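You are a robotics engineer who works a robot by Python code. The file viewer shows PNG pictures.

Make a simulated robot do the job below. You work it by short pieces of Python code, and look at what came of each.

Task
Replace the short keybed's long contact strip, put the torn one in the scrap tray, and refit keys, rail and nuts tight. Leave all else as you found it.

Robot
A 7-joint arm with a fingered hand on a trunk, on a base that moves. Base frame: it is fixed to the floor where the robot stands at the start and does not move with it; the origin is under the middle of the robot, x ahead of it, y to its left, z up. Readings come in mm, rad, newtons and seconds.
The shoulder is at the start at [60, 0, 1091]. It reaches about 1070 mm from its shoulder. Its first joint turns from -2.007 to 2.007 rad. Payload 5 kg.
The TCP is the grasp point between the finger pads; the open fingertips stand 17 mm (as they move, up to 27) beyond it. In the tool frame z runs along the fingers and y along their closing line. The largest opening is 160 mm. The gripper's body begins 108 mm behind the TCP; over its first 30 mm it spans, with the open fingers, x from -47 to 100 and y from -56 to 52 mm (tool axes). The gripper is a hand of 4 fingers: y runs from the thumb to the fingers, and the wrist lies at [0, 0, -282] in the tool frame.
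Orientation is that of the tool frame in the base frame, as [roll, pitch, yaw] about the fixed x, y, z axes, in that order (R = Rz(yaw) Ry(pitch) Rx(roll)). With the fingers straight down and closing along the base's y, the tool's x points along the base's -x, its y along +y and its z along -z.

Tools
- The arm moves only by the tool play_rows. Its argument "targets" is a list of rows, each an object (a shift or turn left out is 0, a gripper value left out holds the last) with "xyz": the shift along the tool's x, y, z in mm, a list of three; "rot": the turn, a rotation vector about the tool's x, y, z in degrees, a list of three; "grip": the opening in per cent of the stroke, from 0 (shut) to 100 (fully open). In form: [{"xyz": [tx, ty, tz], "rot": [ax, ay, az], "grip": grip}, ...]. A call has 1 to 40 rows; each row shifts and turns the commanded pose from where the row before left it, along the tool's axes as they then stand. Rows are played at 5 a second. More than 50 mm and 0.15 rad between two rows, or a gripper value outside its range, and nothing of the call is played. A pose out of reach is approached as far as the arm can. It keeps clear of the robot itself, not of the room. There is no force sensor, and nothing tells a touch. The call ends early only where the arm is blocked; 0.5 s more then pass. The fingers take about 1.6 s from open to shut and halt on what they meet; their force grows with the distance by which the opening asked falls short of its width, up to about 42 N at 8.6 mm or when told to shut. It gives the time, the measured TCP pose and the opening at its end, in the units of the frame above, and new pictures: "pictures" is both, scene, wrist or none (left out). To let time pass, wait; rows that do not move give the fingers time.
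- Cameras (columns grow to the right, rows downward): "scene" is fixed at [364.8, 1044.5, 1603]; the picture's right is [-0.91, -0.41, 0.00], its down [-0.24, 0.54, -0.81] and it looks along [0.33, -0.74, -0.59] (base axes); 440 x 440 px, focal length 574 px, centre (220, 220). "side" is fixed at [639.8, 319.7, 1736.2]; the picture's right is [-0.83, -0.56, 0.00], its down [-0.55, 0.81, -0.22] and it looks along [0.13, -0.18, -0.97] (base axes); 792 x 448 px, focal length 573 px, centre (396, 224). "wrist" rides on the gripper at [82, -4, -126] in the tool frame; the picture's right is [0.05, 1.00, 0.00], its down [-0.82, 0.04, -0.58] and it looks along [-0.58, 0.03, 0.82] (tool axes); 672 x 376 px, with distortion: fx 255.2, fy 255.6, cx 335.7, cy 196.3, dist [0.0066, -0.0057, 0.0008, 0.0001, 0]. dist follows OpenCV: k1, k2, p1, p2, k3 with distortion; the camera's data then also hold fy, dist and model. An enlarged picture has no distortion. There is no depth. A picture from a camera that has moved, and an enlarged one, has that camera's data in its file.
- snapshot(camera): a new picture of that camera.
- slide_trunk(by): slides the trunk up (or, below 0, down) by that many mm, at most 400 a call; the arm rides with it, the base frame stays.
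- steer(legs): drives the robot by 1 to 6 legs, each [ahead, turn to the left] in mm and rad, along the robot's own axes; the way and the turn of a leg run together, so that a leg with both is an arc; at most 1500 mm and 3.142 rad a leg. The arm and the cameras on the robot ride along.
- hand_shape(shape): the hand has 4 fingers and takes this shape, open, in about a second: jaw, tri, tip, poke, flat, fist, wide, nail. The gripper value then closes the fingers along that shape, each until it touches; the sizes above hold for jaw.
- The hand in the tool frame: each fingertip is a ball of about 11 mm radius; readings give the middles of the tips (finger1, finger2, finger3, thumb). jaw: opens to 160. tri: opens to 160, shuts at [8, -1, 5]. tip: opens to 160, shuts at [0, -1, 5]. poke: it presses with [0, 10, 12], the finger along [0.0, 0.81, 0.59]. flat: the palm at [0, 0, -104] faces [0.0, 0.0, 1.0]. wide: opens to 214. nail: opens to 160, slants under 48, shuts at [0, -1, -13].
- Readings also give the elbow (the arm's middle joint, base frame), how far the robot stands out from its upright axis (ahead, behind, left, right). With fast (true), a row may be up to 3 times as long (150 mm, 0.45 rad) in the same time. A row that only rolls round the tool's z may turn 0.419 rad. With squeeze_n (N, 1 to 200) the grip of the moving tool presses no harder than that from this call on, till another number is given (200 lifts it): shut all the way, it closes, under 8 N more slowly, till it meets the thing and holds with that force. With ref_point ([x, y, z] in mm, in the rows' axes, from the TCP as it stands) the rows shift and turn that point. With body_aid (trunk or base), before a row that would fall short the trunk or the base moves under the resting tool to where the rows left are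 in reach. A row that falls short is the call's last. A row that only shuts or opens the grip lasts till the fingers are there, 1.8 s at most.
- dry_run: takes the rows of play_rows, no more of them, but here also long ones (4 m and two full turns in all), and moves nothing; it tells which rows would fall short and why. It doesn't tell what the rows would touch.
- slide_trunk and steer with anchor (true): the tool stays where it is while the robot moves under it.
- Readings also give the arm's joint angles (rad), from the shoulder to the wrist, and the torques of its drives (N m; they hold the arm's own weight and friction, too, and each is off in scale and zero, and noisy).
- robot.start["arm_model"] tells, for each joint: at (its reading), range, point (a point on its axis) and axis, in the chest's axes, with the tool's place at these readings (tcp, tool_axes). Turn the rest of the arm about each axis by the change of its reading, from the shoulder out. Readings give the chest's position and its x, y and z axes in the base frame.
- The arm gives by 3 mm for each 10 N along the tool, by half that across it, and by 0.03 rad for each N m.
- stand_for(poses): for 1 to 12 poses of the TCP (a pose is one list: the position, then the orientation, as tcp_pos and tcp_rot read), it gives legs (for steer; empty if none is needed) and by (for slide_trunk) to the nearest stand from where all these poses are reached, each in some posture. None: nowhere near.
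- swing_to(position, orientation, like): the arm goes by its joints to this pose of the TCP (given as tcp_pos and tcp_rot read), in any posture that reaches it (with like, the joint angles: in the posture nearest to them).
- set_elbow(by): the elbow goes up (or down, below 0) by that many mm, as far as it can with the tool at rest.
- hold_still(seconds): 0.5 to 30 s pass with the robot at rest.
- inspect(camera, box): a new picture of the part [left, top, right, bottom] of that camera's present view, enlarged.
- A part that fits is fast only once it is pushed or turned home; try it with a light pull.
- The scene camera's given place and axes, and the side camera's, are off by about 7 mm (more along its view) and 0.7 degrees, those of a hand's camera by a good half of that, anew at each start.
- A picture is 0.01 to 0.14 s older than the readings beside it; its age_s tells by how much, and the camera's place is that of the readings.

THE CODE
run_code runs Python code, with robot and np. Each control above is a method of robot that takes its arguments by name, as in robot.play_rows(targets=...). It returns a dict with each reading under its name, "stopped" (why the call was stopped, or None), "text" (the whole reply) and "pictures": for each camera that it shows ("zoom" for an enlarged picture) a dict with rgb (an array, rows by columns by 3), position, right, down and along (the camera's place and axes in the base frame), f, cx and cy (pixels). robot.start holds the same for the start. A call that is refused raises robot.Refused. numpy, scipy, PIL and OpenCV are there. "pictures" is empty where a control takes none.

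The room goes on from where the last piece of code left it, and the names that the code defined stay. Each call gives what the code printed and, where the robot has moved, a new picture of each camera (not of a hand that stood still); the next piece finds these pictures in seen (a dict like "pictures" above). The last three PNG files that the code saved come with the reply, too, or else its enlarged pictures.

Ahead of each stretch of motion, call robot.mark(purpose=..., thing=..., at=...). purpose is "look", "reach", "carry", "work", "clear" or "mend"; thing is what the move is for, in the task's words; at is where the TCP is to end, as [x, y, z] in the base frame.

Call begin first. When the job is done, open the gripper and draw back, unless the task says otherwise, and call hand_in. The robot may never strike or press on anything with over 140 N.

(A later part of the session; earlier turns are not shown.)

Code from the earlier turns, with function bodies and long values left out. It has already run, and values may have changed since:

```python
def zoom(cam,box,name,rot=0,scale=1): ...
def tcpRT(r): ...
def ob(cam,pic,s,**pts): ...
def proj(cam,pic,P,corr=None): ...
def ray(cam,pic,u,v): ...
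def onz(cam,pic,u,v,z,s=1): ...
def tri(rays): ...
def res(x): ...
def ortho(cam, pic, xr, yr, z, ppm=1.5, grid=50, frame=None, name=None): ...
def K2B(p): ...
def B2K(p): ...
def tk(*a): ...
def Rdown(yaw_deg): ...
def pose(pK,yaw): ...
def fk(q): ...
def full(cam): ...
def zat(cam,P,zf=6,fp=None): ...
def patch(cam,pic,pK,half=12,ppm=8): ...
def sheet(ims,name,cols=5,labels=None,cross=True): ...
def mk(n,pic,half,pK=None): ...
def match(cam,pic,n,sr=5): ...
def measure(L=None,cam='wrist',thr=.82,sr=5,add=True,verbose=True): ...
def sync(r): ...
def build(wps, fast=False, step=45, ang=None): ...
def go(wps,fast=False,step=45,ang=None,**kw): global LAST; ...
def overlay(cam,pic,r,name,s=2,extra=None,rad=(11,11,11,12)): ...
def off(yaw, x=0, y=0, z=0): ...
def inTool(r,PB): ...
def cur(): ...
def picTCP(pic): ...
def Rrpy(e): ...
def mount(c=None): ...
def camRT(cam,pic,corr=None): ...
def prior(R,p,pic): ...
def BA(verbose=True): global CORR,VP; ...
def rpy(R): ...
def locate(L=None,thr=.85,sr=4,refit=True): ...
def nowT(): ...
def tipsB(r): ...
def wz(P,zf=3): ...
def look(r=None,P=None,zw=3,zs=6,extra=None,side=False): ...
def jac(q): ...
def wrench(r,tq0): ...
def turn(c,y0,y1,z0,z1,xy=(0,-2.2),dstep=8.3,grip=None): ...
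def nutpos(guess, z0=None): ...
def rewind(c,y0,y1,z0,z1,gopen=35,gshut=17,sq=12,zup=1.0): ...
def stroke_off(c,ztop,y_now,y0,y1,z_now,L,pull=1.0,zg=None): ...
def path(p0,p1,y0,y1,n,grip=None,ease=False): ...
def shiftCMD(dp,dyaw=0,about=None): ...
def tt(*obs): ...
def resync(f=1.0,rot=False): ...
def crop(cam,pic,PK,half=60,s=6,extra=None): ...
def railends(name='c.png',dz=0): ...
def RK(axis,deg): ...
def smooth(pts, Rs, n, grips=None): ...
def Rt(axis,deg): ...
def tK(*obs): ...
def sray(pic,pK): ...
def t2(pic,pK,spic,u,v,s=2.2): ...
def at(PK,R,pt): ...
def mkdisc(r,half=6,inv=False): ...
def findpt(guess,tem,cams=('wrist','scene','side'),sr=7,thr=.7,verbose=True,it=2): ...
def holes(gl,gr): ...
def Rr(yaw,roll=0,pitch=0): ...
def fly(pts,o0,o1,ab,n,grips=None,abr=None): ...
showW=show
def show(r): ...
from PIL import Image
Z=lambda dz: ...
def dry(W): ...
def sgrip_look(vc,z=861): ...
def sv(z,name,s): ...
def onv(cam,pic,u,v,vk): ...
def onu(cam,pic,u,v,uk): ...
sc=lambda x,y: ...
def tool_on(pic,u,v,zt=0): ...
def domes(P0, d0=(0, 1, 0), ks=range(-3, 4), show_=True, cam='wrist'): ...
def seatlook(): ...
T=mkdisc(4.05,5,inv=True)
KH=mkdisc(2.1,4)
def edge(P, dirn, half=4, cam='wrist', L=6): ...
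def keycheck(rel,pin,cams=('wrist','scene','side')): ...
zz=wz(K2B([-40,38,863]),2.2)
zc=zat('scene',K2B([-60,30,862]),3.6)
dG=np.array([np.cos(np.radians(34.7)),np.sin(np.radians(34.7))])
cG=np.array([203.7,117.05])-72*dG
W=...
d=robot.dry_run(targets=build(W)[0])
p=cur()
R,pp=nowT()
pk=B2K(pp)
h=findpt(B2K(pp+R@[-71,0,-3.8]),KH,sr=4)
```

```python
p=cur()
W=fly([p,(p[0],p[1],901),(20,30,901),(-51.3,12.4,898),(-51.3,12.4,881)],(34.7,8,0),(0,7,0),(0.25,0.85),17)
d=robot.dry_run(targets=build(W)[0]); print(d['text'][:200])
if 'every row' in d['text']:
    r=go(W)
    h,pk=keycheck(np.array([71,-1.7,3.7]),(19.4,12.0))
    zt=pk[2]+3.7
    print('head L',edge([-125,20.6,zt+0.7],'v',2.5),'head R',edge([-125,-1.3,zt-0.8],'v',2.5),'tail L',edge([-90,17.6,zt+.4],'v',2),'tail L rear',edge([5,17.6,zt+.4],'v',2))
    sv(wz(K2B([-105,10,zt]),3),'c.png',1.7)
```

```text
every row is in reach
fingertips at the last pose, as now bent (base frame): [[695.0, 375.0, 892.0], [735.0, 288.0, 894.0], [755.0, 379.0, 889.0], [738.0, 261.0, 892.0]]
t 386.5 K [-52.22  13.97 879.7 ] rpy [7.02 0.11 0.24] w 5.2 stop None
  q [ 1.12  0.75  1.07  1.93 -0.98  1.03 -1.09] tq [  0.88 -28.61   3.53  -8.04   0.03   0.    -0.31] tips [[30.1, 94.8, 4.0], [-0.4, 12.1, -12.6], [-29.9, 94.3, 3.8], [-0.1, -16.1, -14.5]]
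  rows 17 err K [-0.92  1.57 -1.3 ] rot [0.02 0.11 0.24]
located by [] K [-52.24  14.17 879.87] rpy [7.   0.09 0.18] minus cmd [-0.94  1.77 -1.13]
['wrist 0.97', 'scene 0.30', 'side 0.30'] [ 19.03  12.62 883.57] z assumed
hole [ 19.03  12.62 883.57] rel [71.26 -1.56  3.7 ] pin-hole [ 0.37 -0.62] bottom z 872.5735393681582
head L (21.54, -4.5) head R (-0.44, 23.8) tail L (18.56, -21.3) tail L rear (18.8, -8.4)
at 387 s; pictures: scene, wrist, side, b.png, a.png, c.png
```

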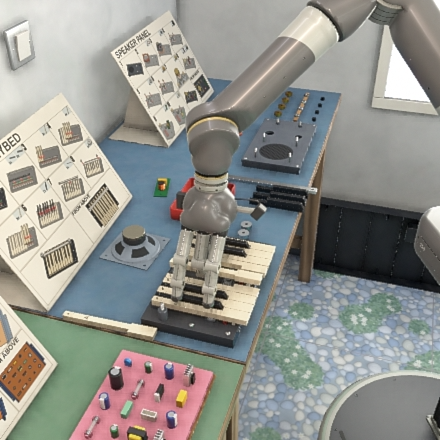

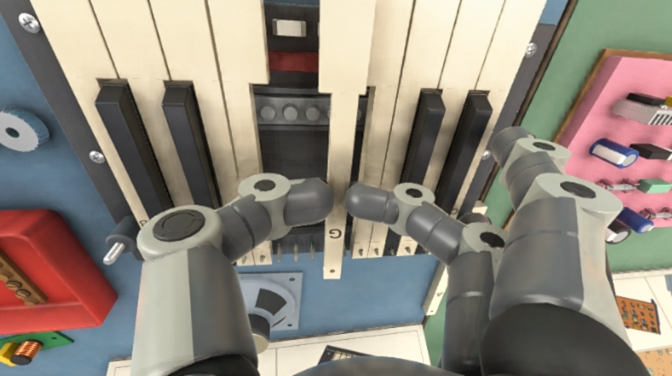

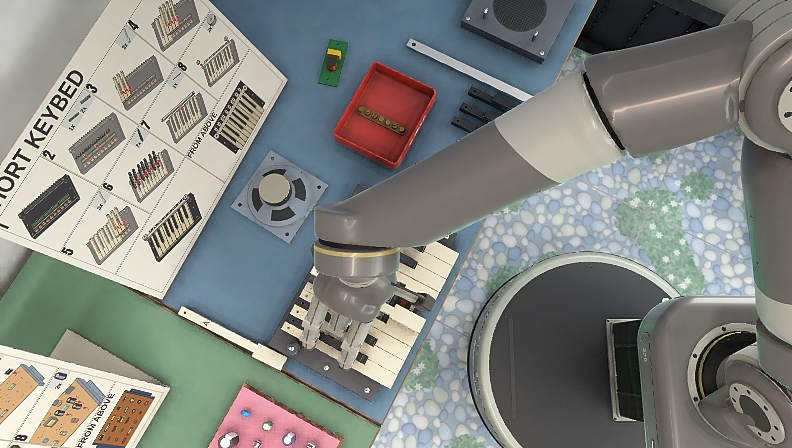

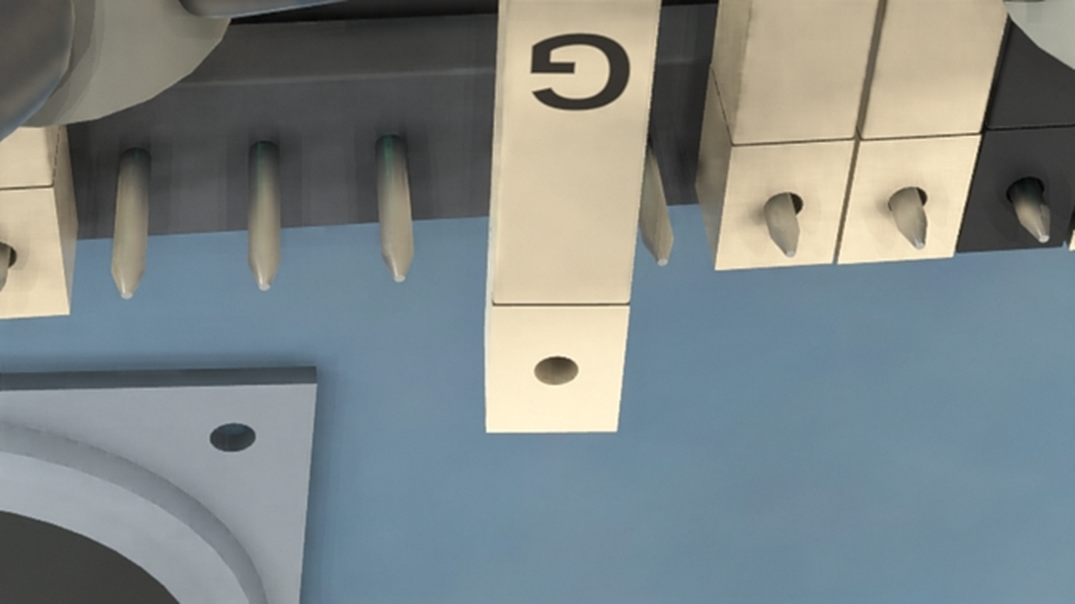

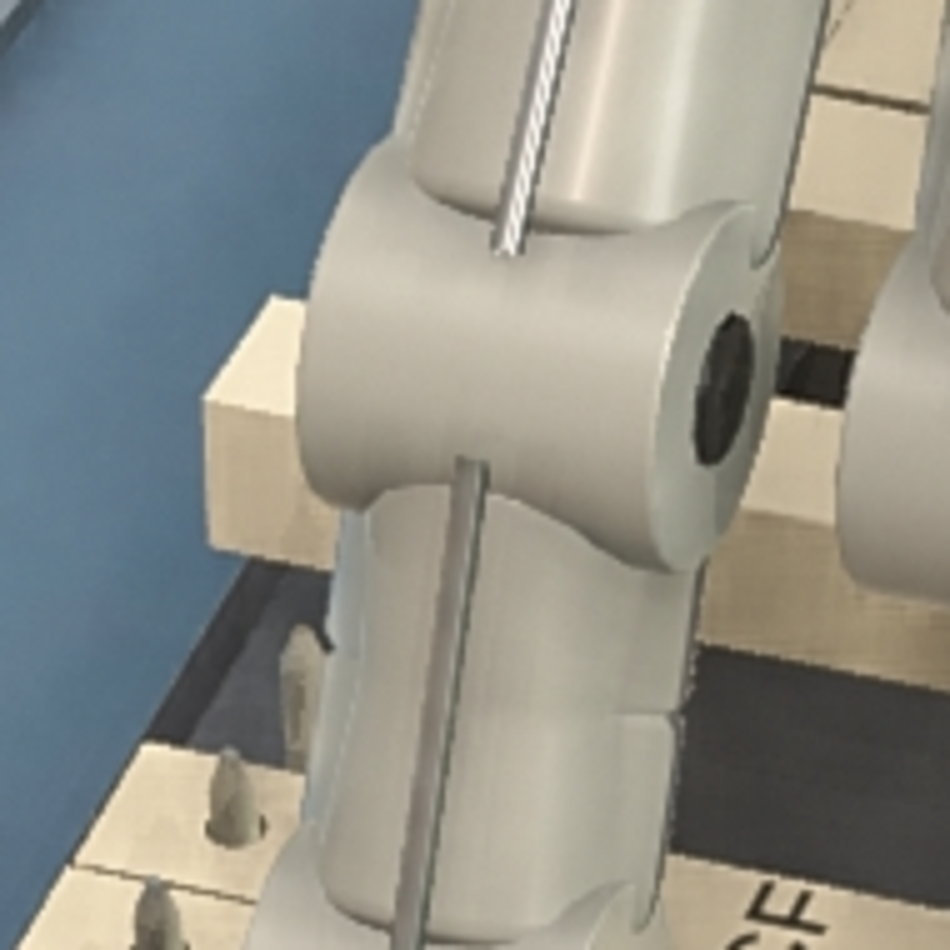

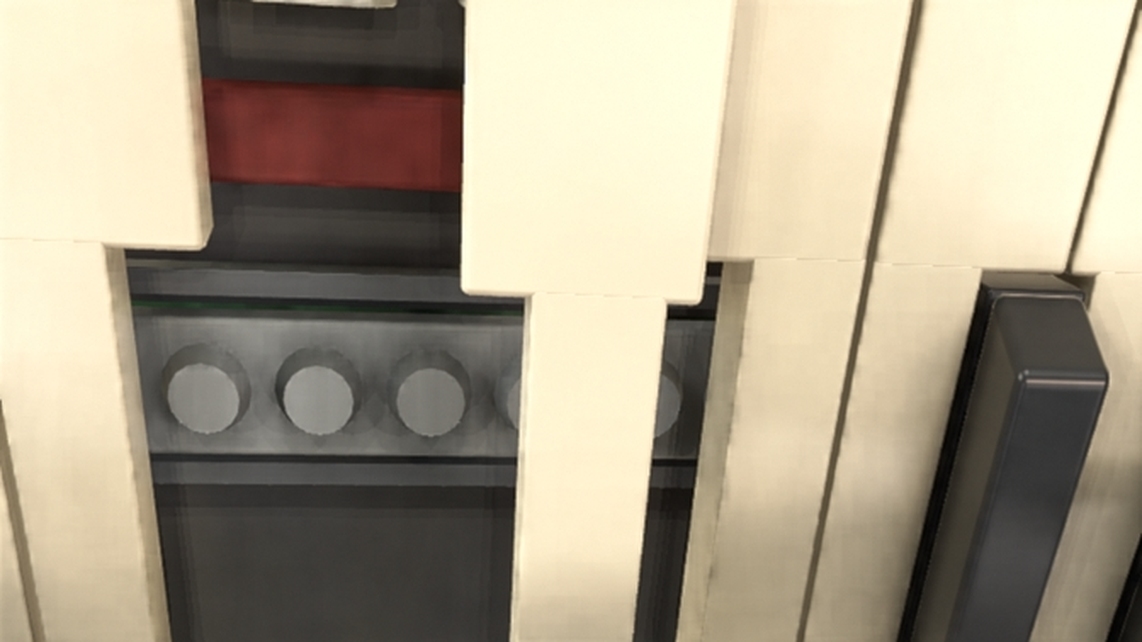

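```python
zz=wz(K2B([19.4,12,h[2]-8]),5)
PIN={'E':(19.3,51.3),'F':(19.35,38.0),'F#':(19.35,25.0),'G':(19.4,12.0),'G#':(19.4,-1.1),'A':(19.4,-14.1),'A#':(19.45,-27.0),'B':(19.5,-40.1)}
for n,px in (('A#',(127,295)),('A',(263,287)),('G#',(400,278)),('F#',(662,261)),('F',(790,253)),('E',(920,245))):
    P=B2K(onz('wrist',zz,*px,870.4,1.6)); print(n,P[:2]-PIN[n])
print('hole',B2K(onz('wrist',zz,556,370,h[2],1.6)))
print('F head right edge',edge([-125,22,863.9],'v',2.5),'B head left',edge([-125,-24,863.9],'v',2.5),'dome',findpt(np.array([-88.1,-14.2,852.8]),T,cams=('wrist',),sr=2.5))
```

```text
A# [ 0.65 -0.29]
A [ 0.73 -0.29]
G# [ 0.61 -0.05]
F# [ 0.47 -0.17]
F [ 0.42 -0.13]
E [0.44 0.06]
hole [ 18.88  12.58 883.57]
['wrist 0.90'] [-87.97 -14.26 852.8 ] z assumed
F head right edge (20.62, 0.0) B head left (-23.66, -12.2) dome [-87.97 -14.26 852.8 ]
at 387 s; pictures: 1778_zoom.png, 1780_zoom.png, 1782_zoom.png
```

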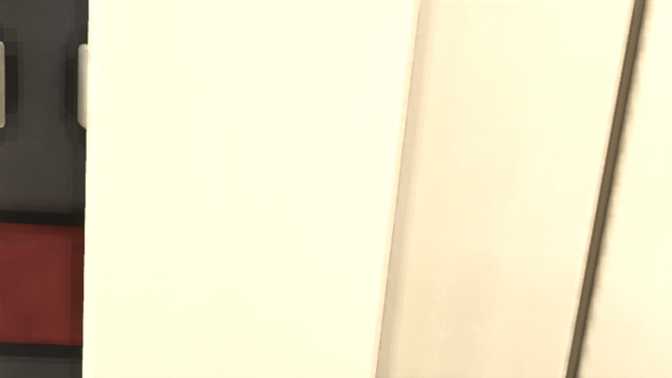

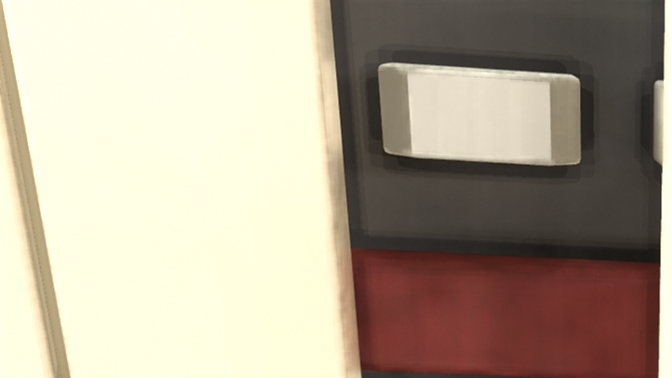

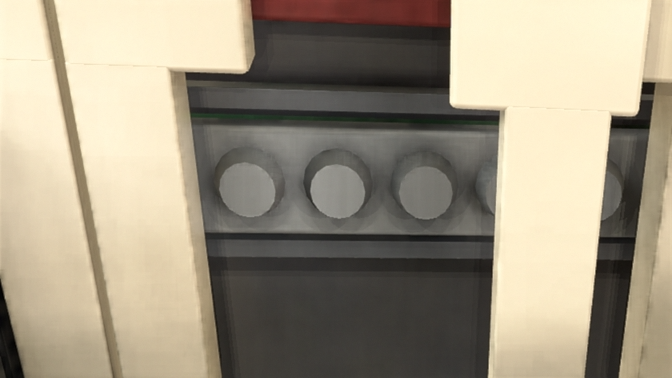

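```python
p=cur(); Rg=Rr(-0.1,7,0)
W=[(p+[0.7,-1.2,-dz],Rg,None,1) for dz in (0.2,1.5,3.5,6,9,11.5,13.3)]
r=go(W)
R,pp=nowT(); pk=B2K(pp)
sv(wz(K2B([19.4,12,866]),5),'b.png',1.6); sv(wz(K2B([-105,10,868]),3),'c.png',1.7)
zc=zat('scene',K2B([-60,20,862]),3.6); sv(zc,'a.png',2.5)
```

```text
t 388.3 K [-52.54  12.9  867.3 ] rpy [7.08 0.11 0.24] w 5.3 stop None
  q [ 1.11  0.77  1.05  1.94 -1.    1.01 -1.07] tq [  1.05 -28.59   3.45  -8.    -0.12  -0.1   -0.27] tips [[30.1, 94.8, 4.0], [-0.4, 12.1, -12.6], [-29.9, 94.3, 3.8], [-0.1, -16.1, -14.5]]
  rows 7 err K [-1.94  1.7  -0.4 ] rot [0.08 0.11 0.34]
at 388 s; pictures: scene, wrist, side, b.png, c.png, a.png
```

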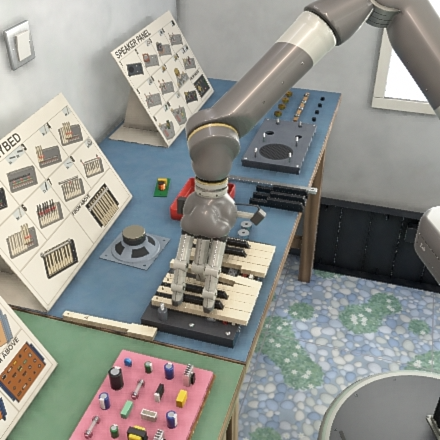

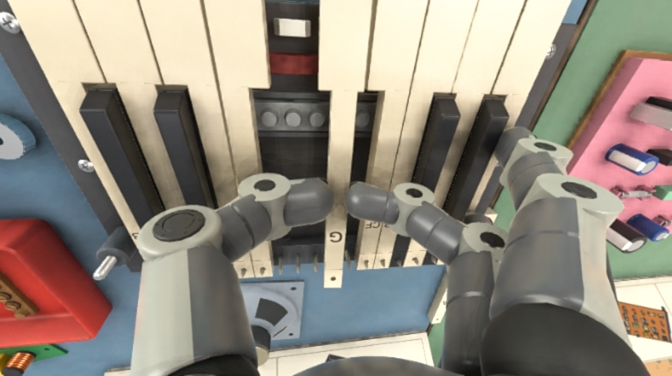

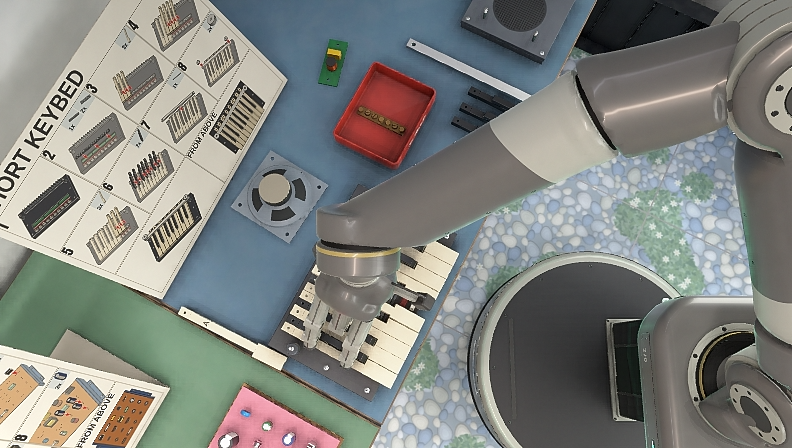

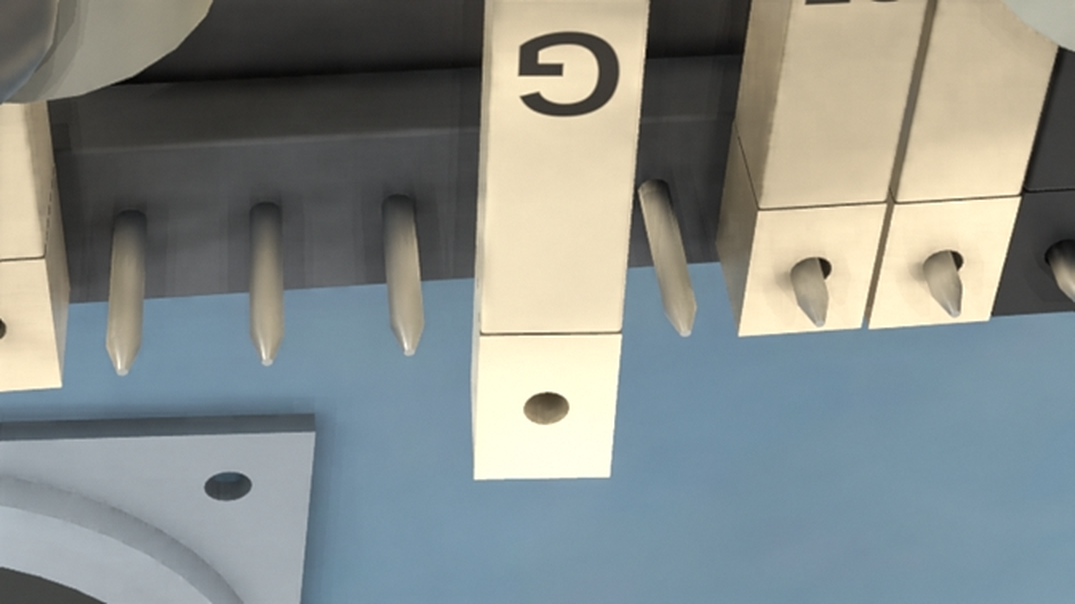

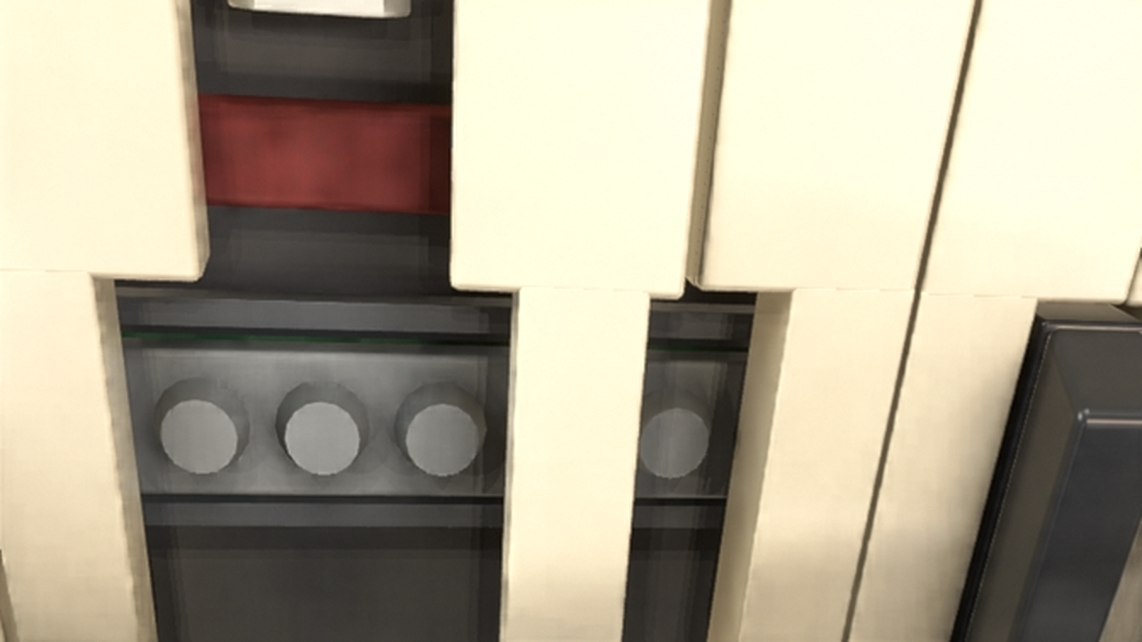

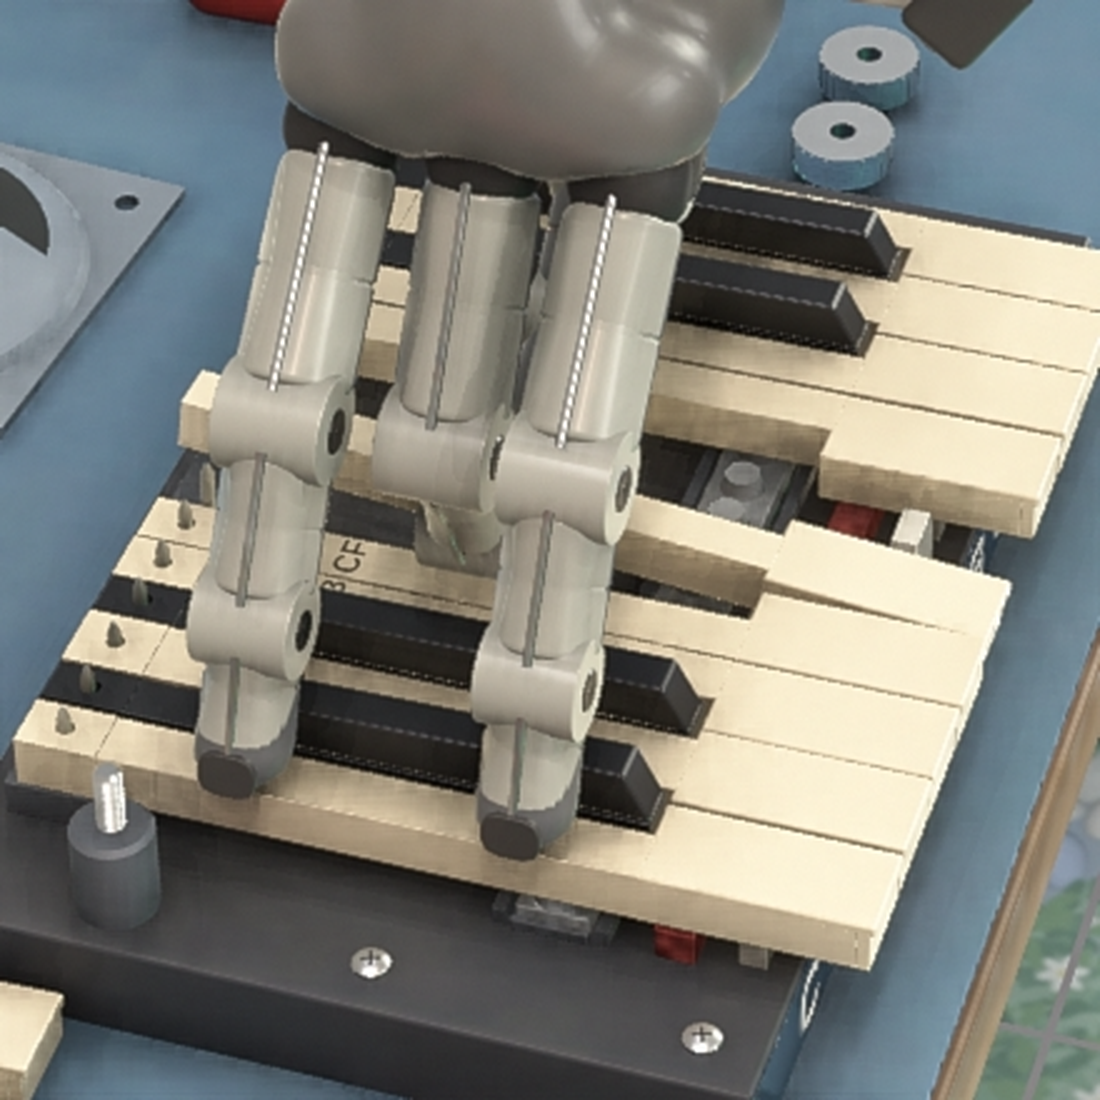

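```python
zz=wz(K2B([19.4,12,866]),5); zc=zat('scene',K2B([19,12,868]),6); zs=zat('side',K2B([19,12,868]),6)
Image.fromarray(crop('scene',zc,[22,14,868],60,8)).save('a.png'); u0,v0=proj('scene',zc,K2B([22,14,868])); print(int(u0-60),int(v0-60))
Image.fromarray(crop('side',zs,[22,14,868],100,5)).save('c.png')
for n,px in (('A#',(121,371)),('A',(267,361)),('G#',(409,351)),('F#',(685,331)),('F',(820,322)),('E',(955,313))):
    P=B2K(onz('wrist',zz,*px,870.4,1.6)); print(n,P[:2]-PIN[n])
for z in (872,875,878,881): print(z,'hole',B2K(onz('wrist',zz,546,408,z,1.6)),'rear L corner',B2K(onz('wrist',zz,610,476,z,1.6)),'rear R',B2K(onz('wrist',zz,475,479,z,1.6)))
```

```text
152 165
A# [-0.43 -0.24]
A [-0.4  -0.02]
G# [-0.46 -0.01]
F# [-0.61 -0.1 ]
F [-0.6  0. ]
E [-0.53  0.06]
872 hole [ 26.59  11.91 872.  ] rear L corner [ 37.88  18.89 872.  ] rear R [ 36.7    5.49 872.  ]
875 hole [ 22.61  11.32 875.  ] rear L corner [ 33.62  18.13 875.  ] rear R [ 32.48   5.06 875.  ]
878 hole [ 18.63  10.73 878.  ] rear L corner [ 29.37  17.37 878.  ] rear R [ 28.25   4.63 878.  ]
881 hole [ 14.65  10.14 881.  ] rear L corner [ 25.11  16.61 881.  ] rear R [ 24.02   4.2  881.  ]
at 388 s; pictures: a.png, c.png
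```

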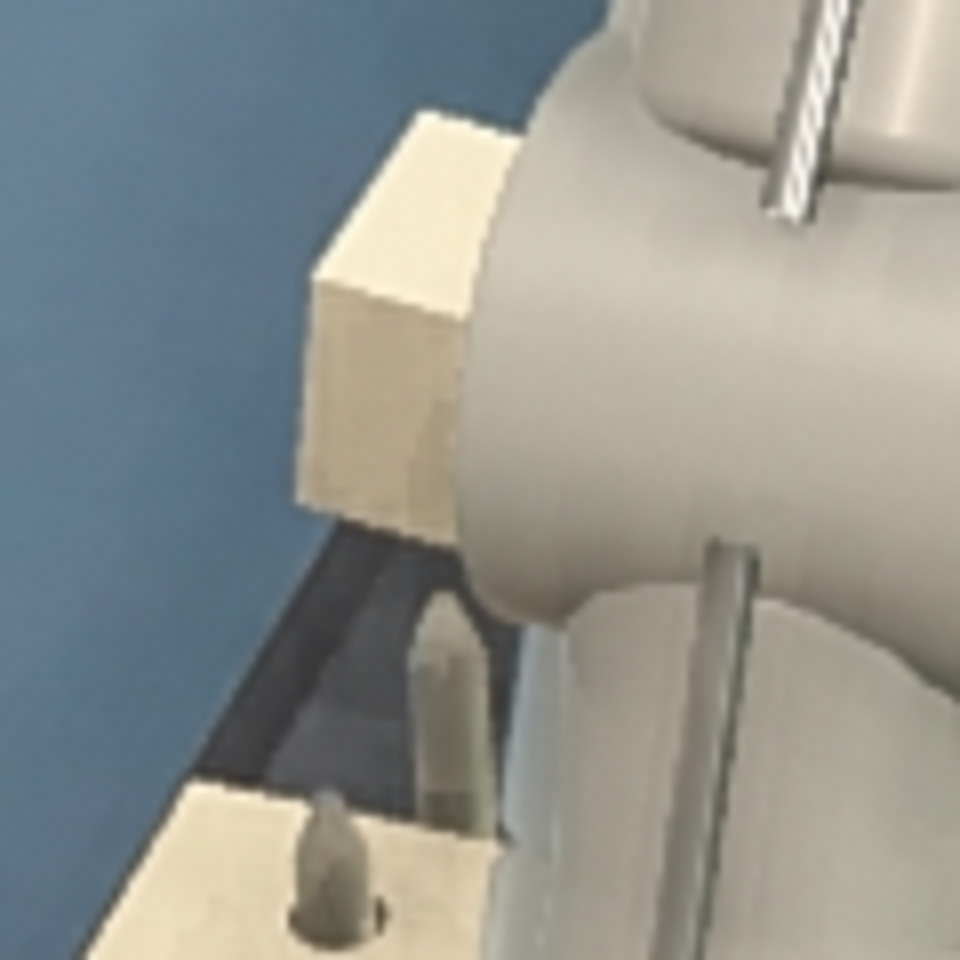

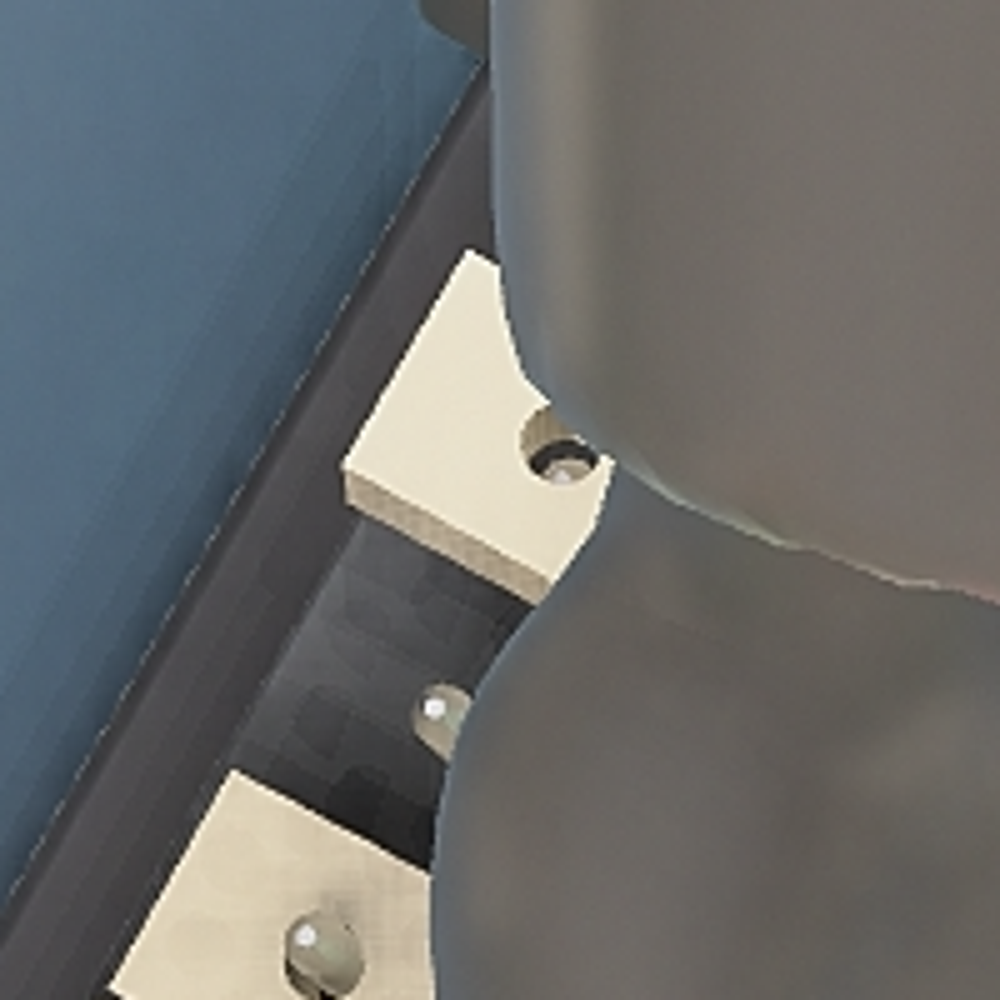

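```python
r=go([(None,None,13,1),(None,None,None,1)])
sv(wz(K2B([19.4,12,866]),5),'b.png',1.6); sv(wz(K2B([-105,10,868]),3),'c.png',1.7)
zc=zat('scene',K2B([-60,20,862]),3.6); sv(zc,'a.png',2.5)
```

```text
t 389.4 K [-52.34  12.87 867.1 ] rpy [7.08 0.11 0.24] w 10.9 stop None
  q [ 1.11  0.77  1.05  1.94 -1.    1.01 -1.08] tq [  1.21 -29.48   3.31  -7.78  -0.03   0.15  -0.19] tips [[30.1, 94.8, 4.0], [-0.8, 15.8, -11.7], [-29.9, 94.3, 3.8], [0.2, -19.1, -14.5]]
  rows 2 err K [-1.74  1.67 -0.6 ] rot [0.08 0.11 0.34]
at 389 s; pictures: scene, wrist, side, b.png, c.png, a.png
```

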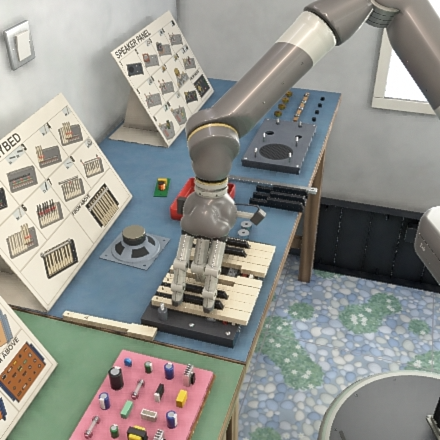

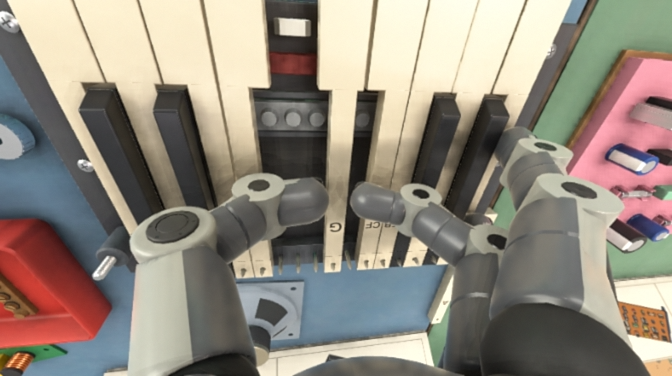

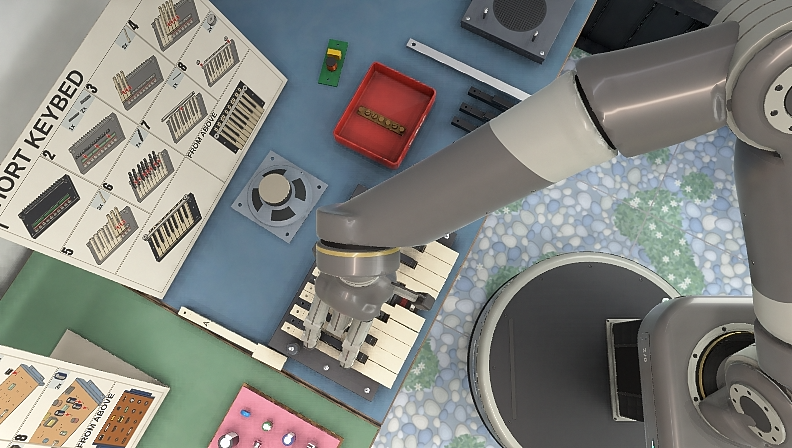

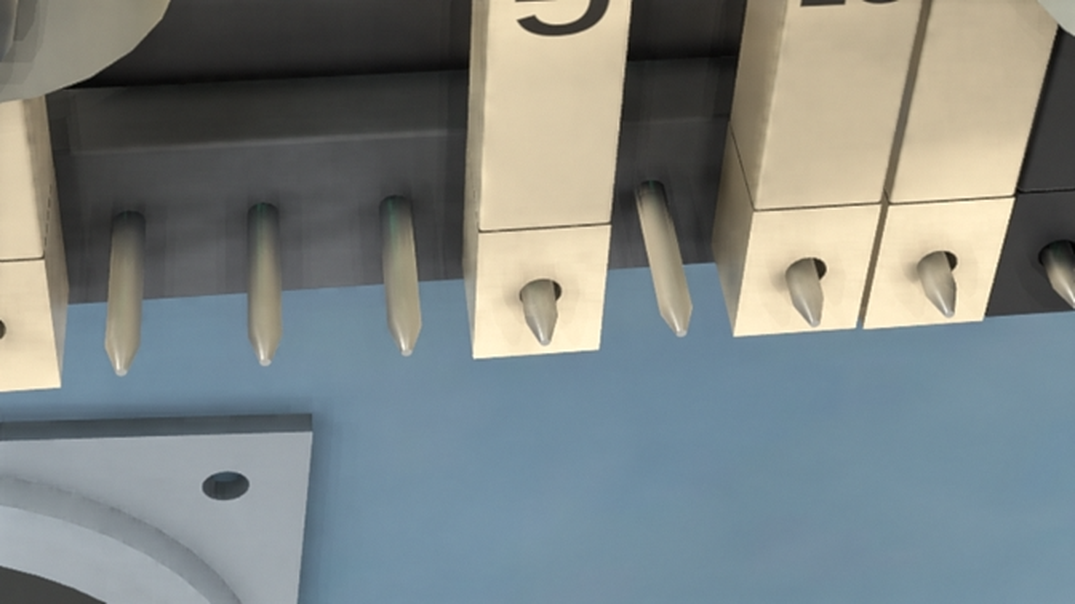

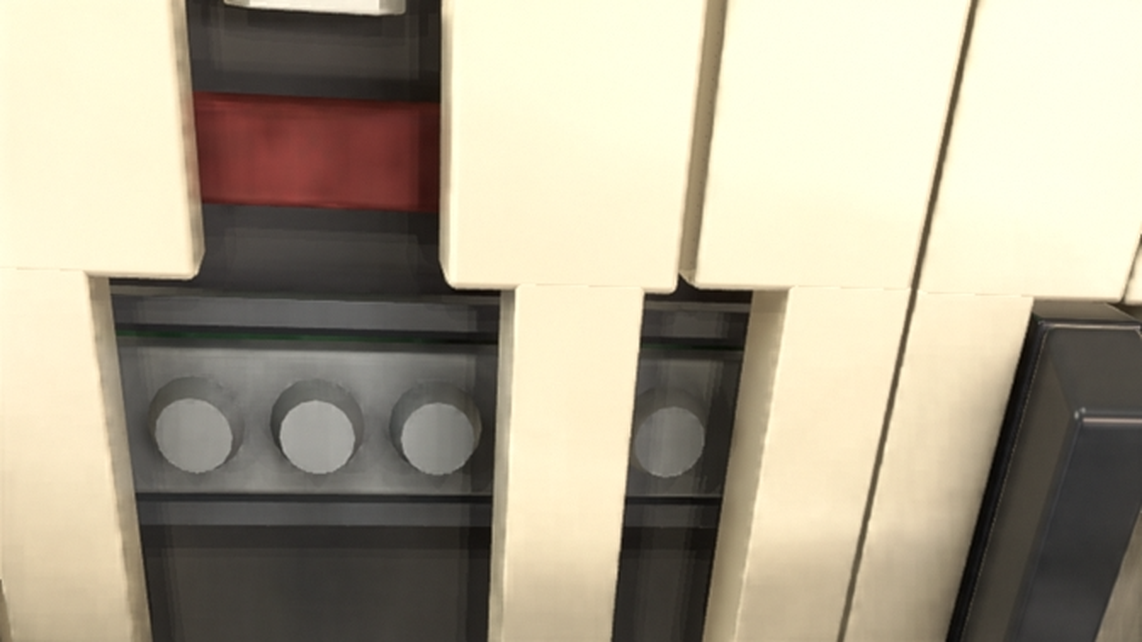

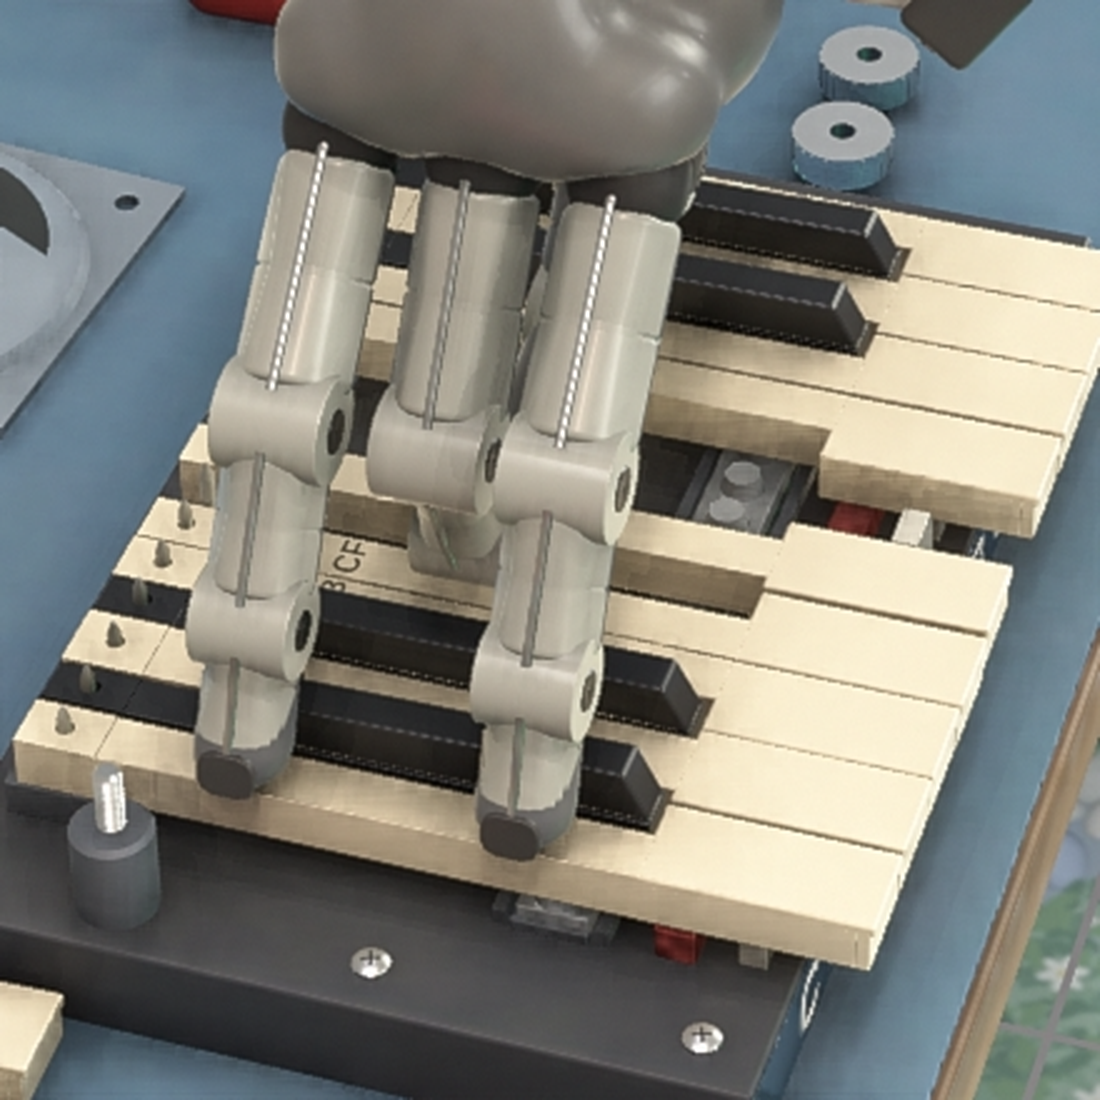

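```python
aA=2.13; dA=np.array([np.cos(np.radians(aA)),np.sin(np.radians(aA))]); cA=np.array([180.3,163.1])-71*dA; print(cA)
robot.mark(purpose='reach',thing='white key A',at=[float(a) for a in K2B([*cA,828.3])])
p=cur()
W=fly([p,p+[0,3,33],(30,110,903),(cA[0],cA[1]-0.6,898),(cA[0],cA[1]-0.6,829.2)],(-0.1,7,0),(-180+aA,7,0),(0.1,0.72),20,grips=([0,1],[13,14]))
showW(W)
d=robot.dry_run(targets=build(W,fast=True)[0]); print(d['text'][:200])
```

```text
[109.35 160.46]
[-50.6  11.8 873.4] 5.7 0.0 13.1
[-50.4  12.8 882.1] 8.8 0.0 13.1
[-49.2  15.1 892.1] 10.3 10.5 13.2
[-44.3  21.5 899.1] 10.6 12.5 13.2
[-34.7  33.  901.1] 15.1 14.1 13.2
[-23.   47.1 901.5] 18.3 15.4 13.3
[-10.2  62.2 901.9] 19.8 16.3 13.3
[  3.3  78.2 902.2] 20.9 16.7 13.4
[ 17.3  94.7 902.6] 21.6 16.8 13.4
[ 32.6 110.3 902.6] 21.8 16.5 13.5
[ 50.4 122.8 901.7] 21.9 15.8 13.6
[ 68.7 134.3 900.6] 21.6 14.7 13.6
[ 86.4 145.4 899.4] 20.9 13.2 13.7
[101.5 154.9 896.5] 18.1 11.3 13.7
[108.4 159.2 885.8] 13.4 3.9 13.8
[109.3 159.8 870.2] 15.6 0.0 13.8
[109.3 159.9 855.9] 14.4 0.0 13.8
[109.3 159.9 844. ] 11.9 0.0 13.9
[109.3 159.9 835. ] 9.0 0.0 13.9
[109.3 159.9 829.2] 5.8 0.0 14.0
every row is in reach
fingertips at the last pose, as now bent (base frame): [[923.0, 354.0, 836.0], [881.0, 429.0, 843.0], [863.0, 345.0, 836.0], [876.0, 463.0, 840.0]]
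at 389 s; pictures: scene, wrist, side
```

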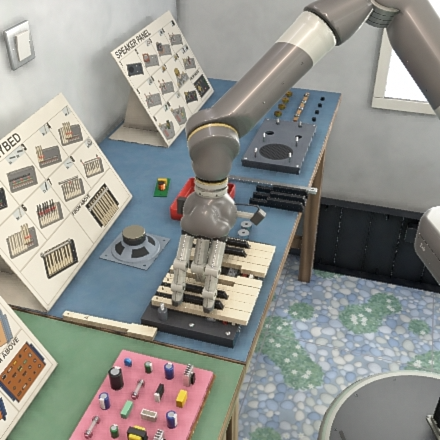

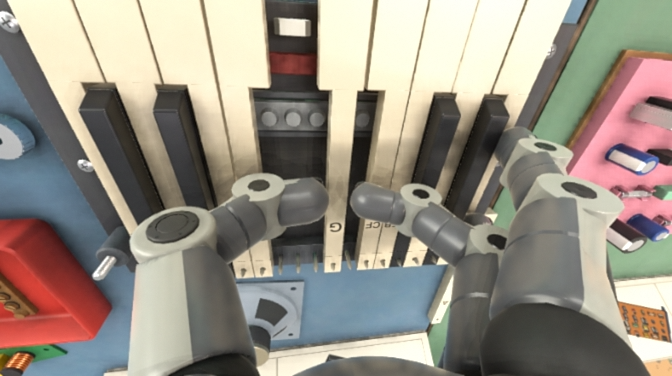

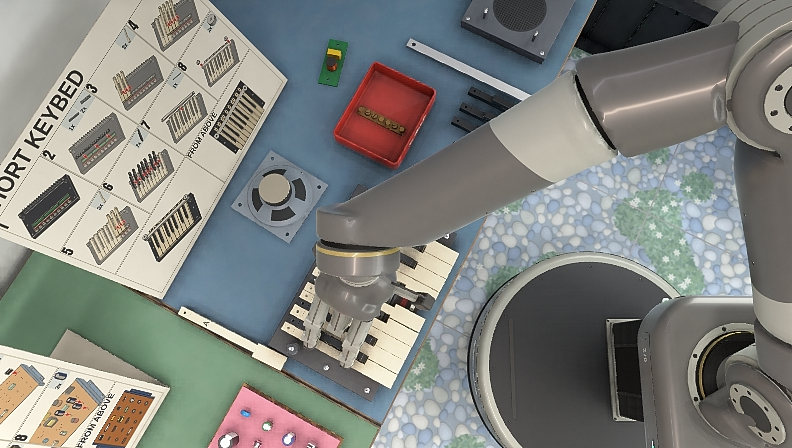

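```python
r=go(W,fast=True)
a,b,c=look(zw=3,zs=4)
R,pp=nowT(); pk=B2K(pp)
h=findpt(np.array([180.3,163.1,832]),KH,sr=4); print('hole in tool',(K2B(h)-pp)@R,'rel',h-pk, rpy(R))
```

```text
t 393.9 K [108.96 161.87 829.4 ] rpy [   7.08    0.06 -177.74] w 13.6 stop None
  q [ 0.2   1.07  0.33  0.99 -0.83  1.41  1.76] tq [  0.71 -49.68  -0.3  -10.2   -0.2    0.1   -0.19] tips [[30.4, 121.9, -13.0], [0.4, 17.6, -11.7], [-29.5, 124.3, -14.5], [0.2, -19.1, -14.5]]
  rows 20 err K [-0.38  2.01  0.2 ] rot [-0.08 -0.06  0.13]
['wrist 0.98', 'scene 0.97', 'side 0.22'] [180.07 162.89 832.  ] True
hole in tool [70.9   1.66 -2.52] rel [70.9   1.38  2.74] [   7.07    0.02 -177.8 ]
at 394 s; pictures: scene, wrist, side, a.png, b.png
```

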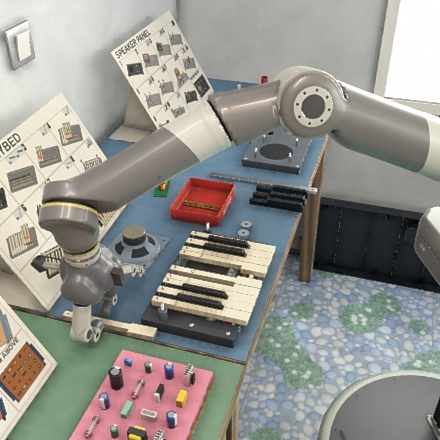

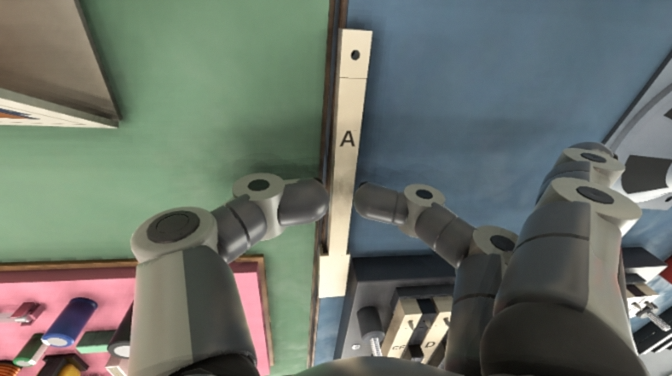

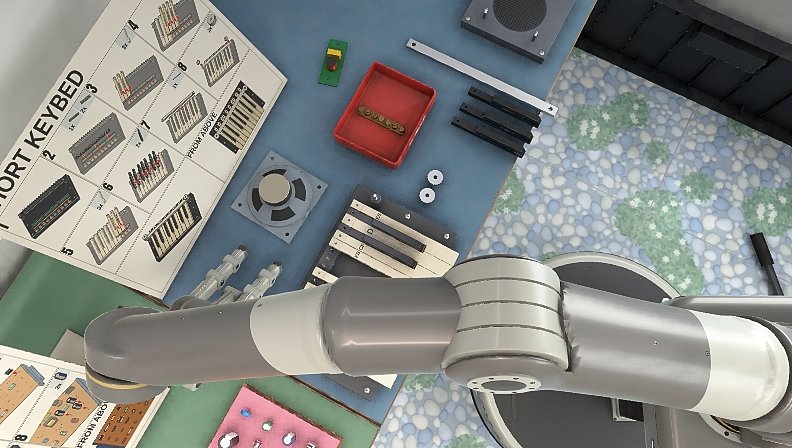

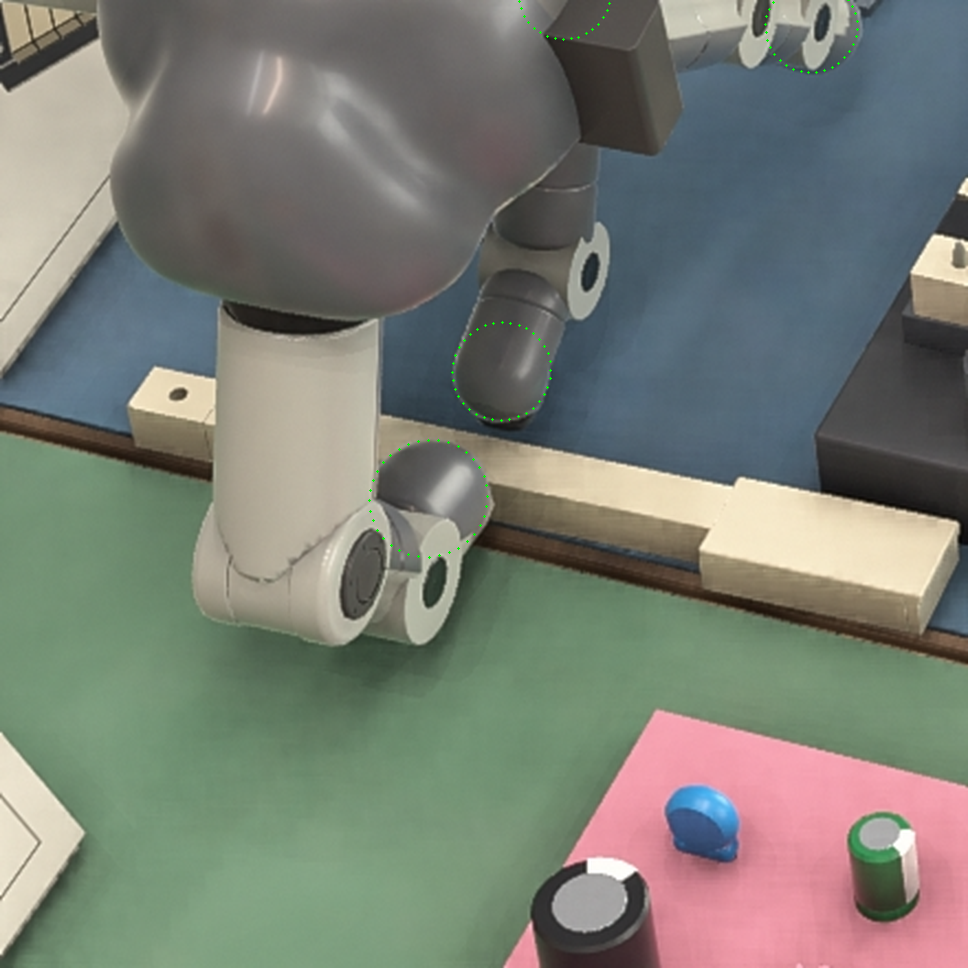

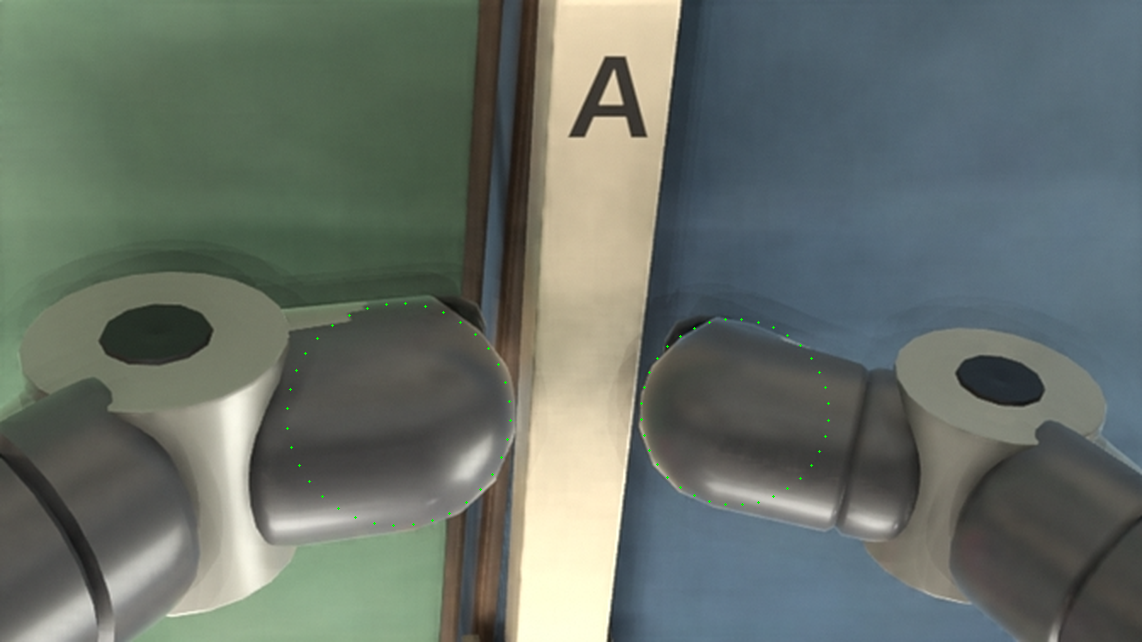

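```python
p=cur()
r=go([(p+[0,-1.5,-1.3],None,None,1),(None,None,None,1)])
R,pp=nowT(); pk=B2K(pp)
h=findpt(np.array([180.3,163.1,832]),KH,cams=('wrist','scene'),sr=4); ht=(K2B(h)-pp)@R; print('hole in tool',ht)
if -4.7<ht[2]<-3.2 and abs(ht[1])<1.3:
    p=cur()
    robot.mark(purpose='carry',thing='white key A',at=[float(a) for a in K2B([-51.5,-14,866.5])])
    r=go([(None,None,0,1),(p+[0,0,3],None,None,1),(p+[0,0,9],None,None,1),(p+[0,0,18],None,None,1)],squeeze_n=7)
    a,b,c=look(zw=2,zs=4)
    R,pp=nowT(); pk=B2K(pp)
    h=findpt(B2K(pp+R@[71,0,-3.8]),KH,sr=4); print('hole in tool',(K2B(h)-pp)@R,'rel',h-pk, rpy(R))
```

```text
t 394.4 K [108.7  159.58 828.7 ] rpy [   7.08    0.06 -177.74] w 13.6 stop None
  q [ 0.2   1.07  0.33  1.   -0.83  1.4   1.76] tq [  0.67 -48.18  -0.16 -10.68  -0.22   0.13  -0.22] tips [[30.4, 121.9, -13.0], [0.4, 17.6, -11.7], [-29.5, 124.3, -14.5], [0.2, -19.1, -14.5]]
  rows 2 err K [-0.64  1.22  0.8 ] rot [-0.08 -0.06  0.13]
['wrist 0.97', 'scene 0.97'] [179.97 162.66 831.98] True
hole in tool [71.68  0.46 -3.25]
t 396.3 K [108.47 160.21 845.6 ] rpy [   7.08    0.06 -177.74] w 5.1 stop None
  q [ 0.2   1.04  0.32  1.   -0.83  1.43  1.74] tq [  0.25 -48.73  -0.51 -11.05  -0.34   0.3   -0.27] tips [[30.5, 104.9, 0.2], [-0.8, 12.1, -11.3], [-30.7, 97.6, 3.2], [-0.2, -15.4, -13.7]]
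  rows 4 err K [-0.88  1.85 -0.3 ] rot [-0.08 -0.06  0.13]
['wrist 0.99', 'scene 0.98', 'side 0.00'] [179.89 164.44 849.98] True
hole in tool [71.53 -0.74 -4.88] rel [71.43  4.03  4.74] [   7.01   -0.01 -177.83]
at 396 s; pictures: scene, wrist, side, a.png, b.png
```

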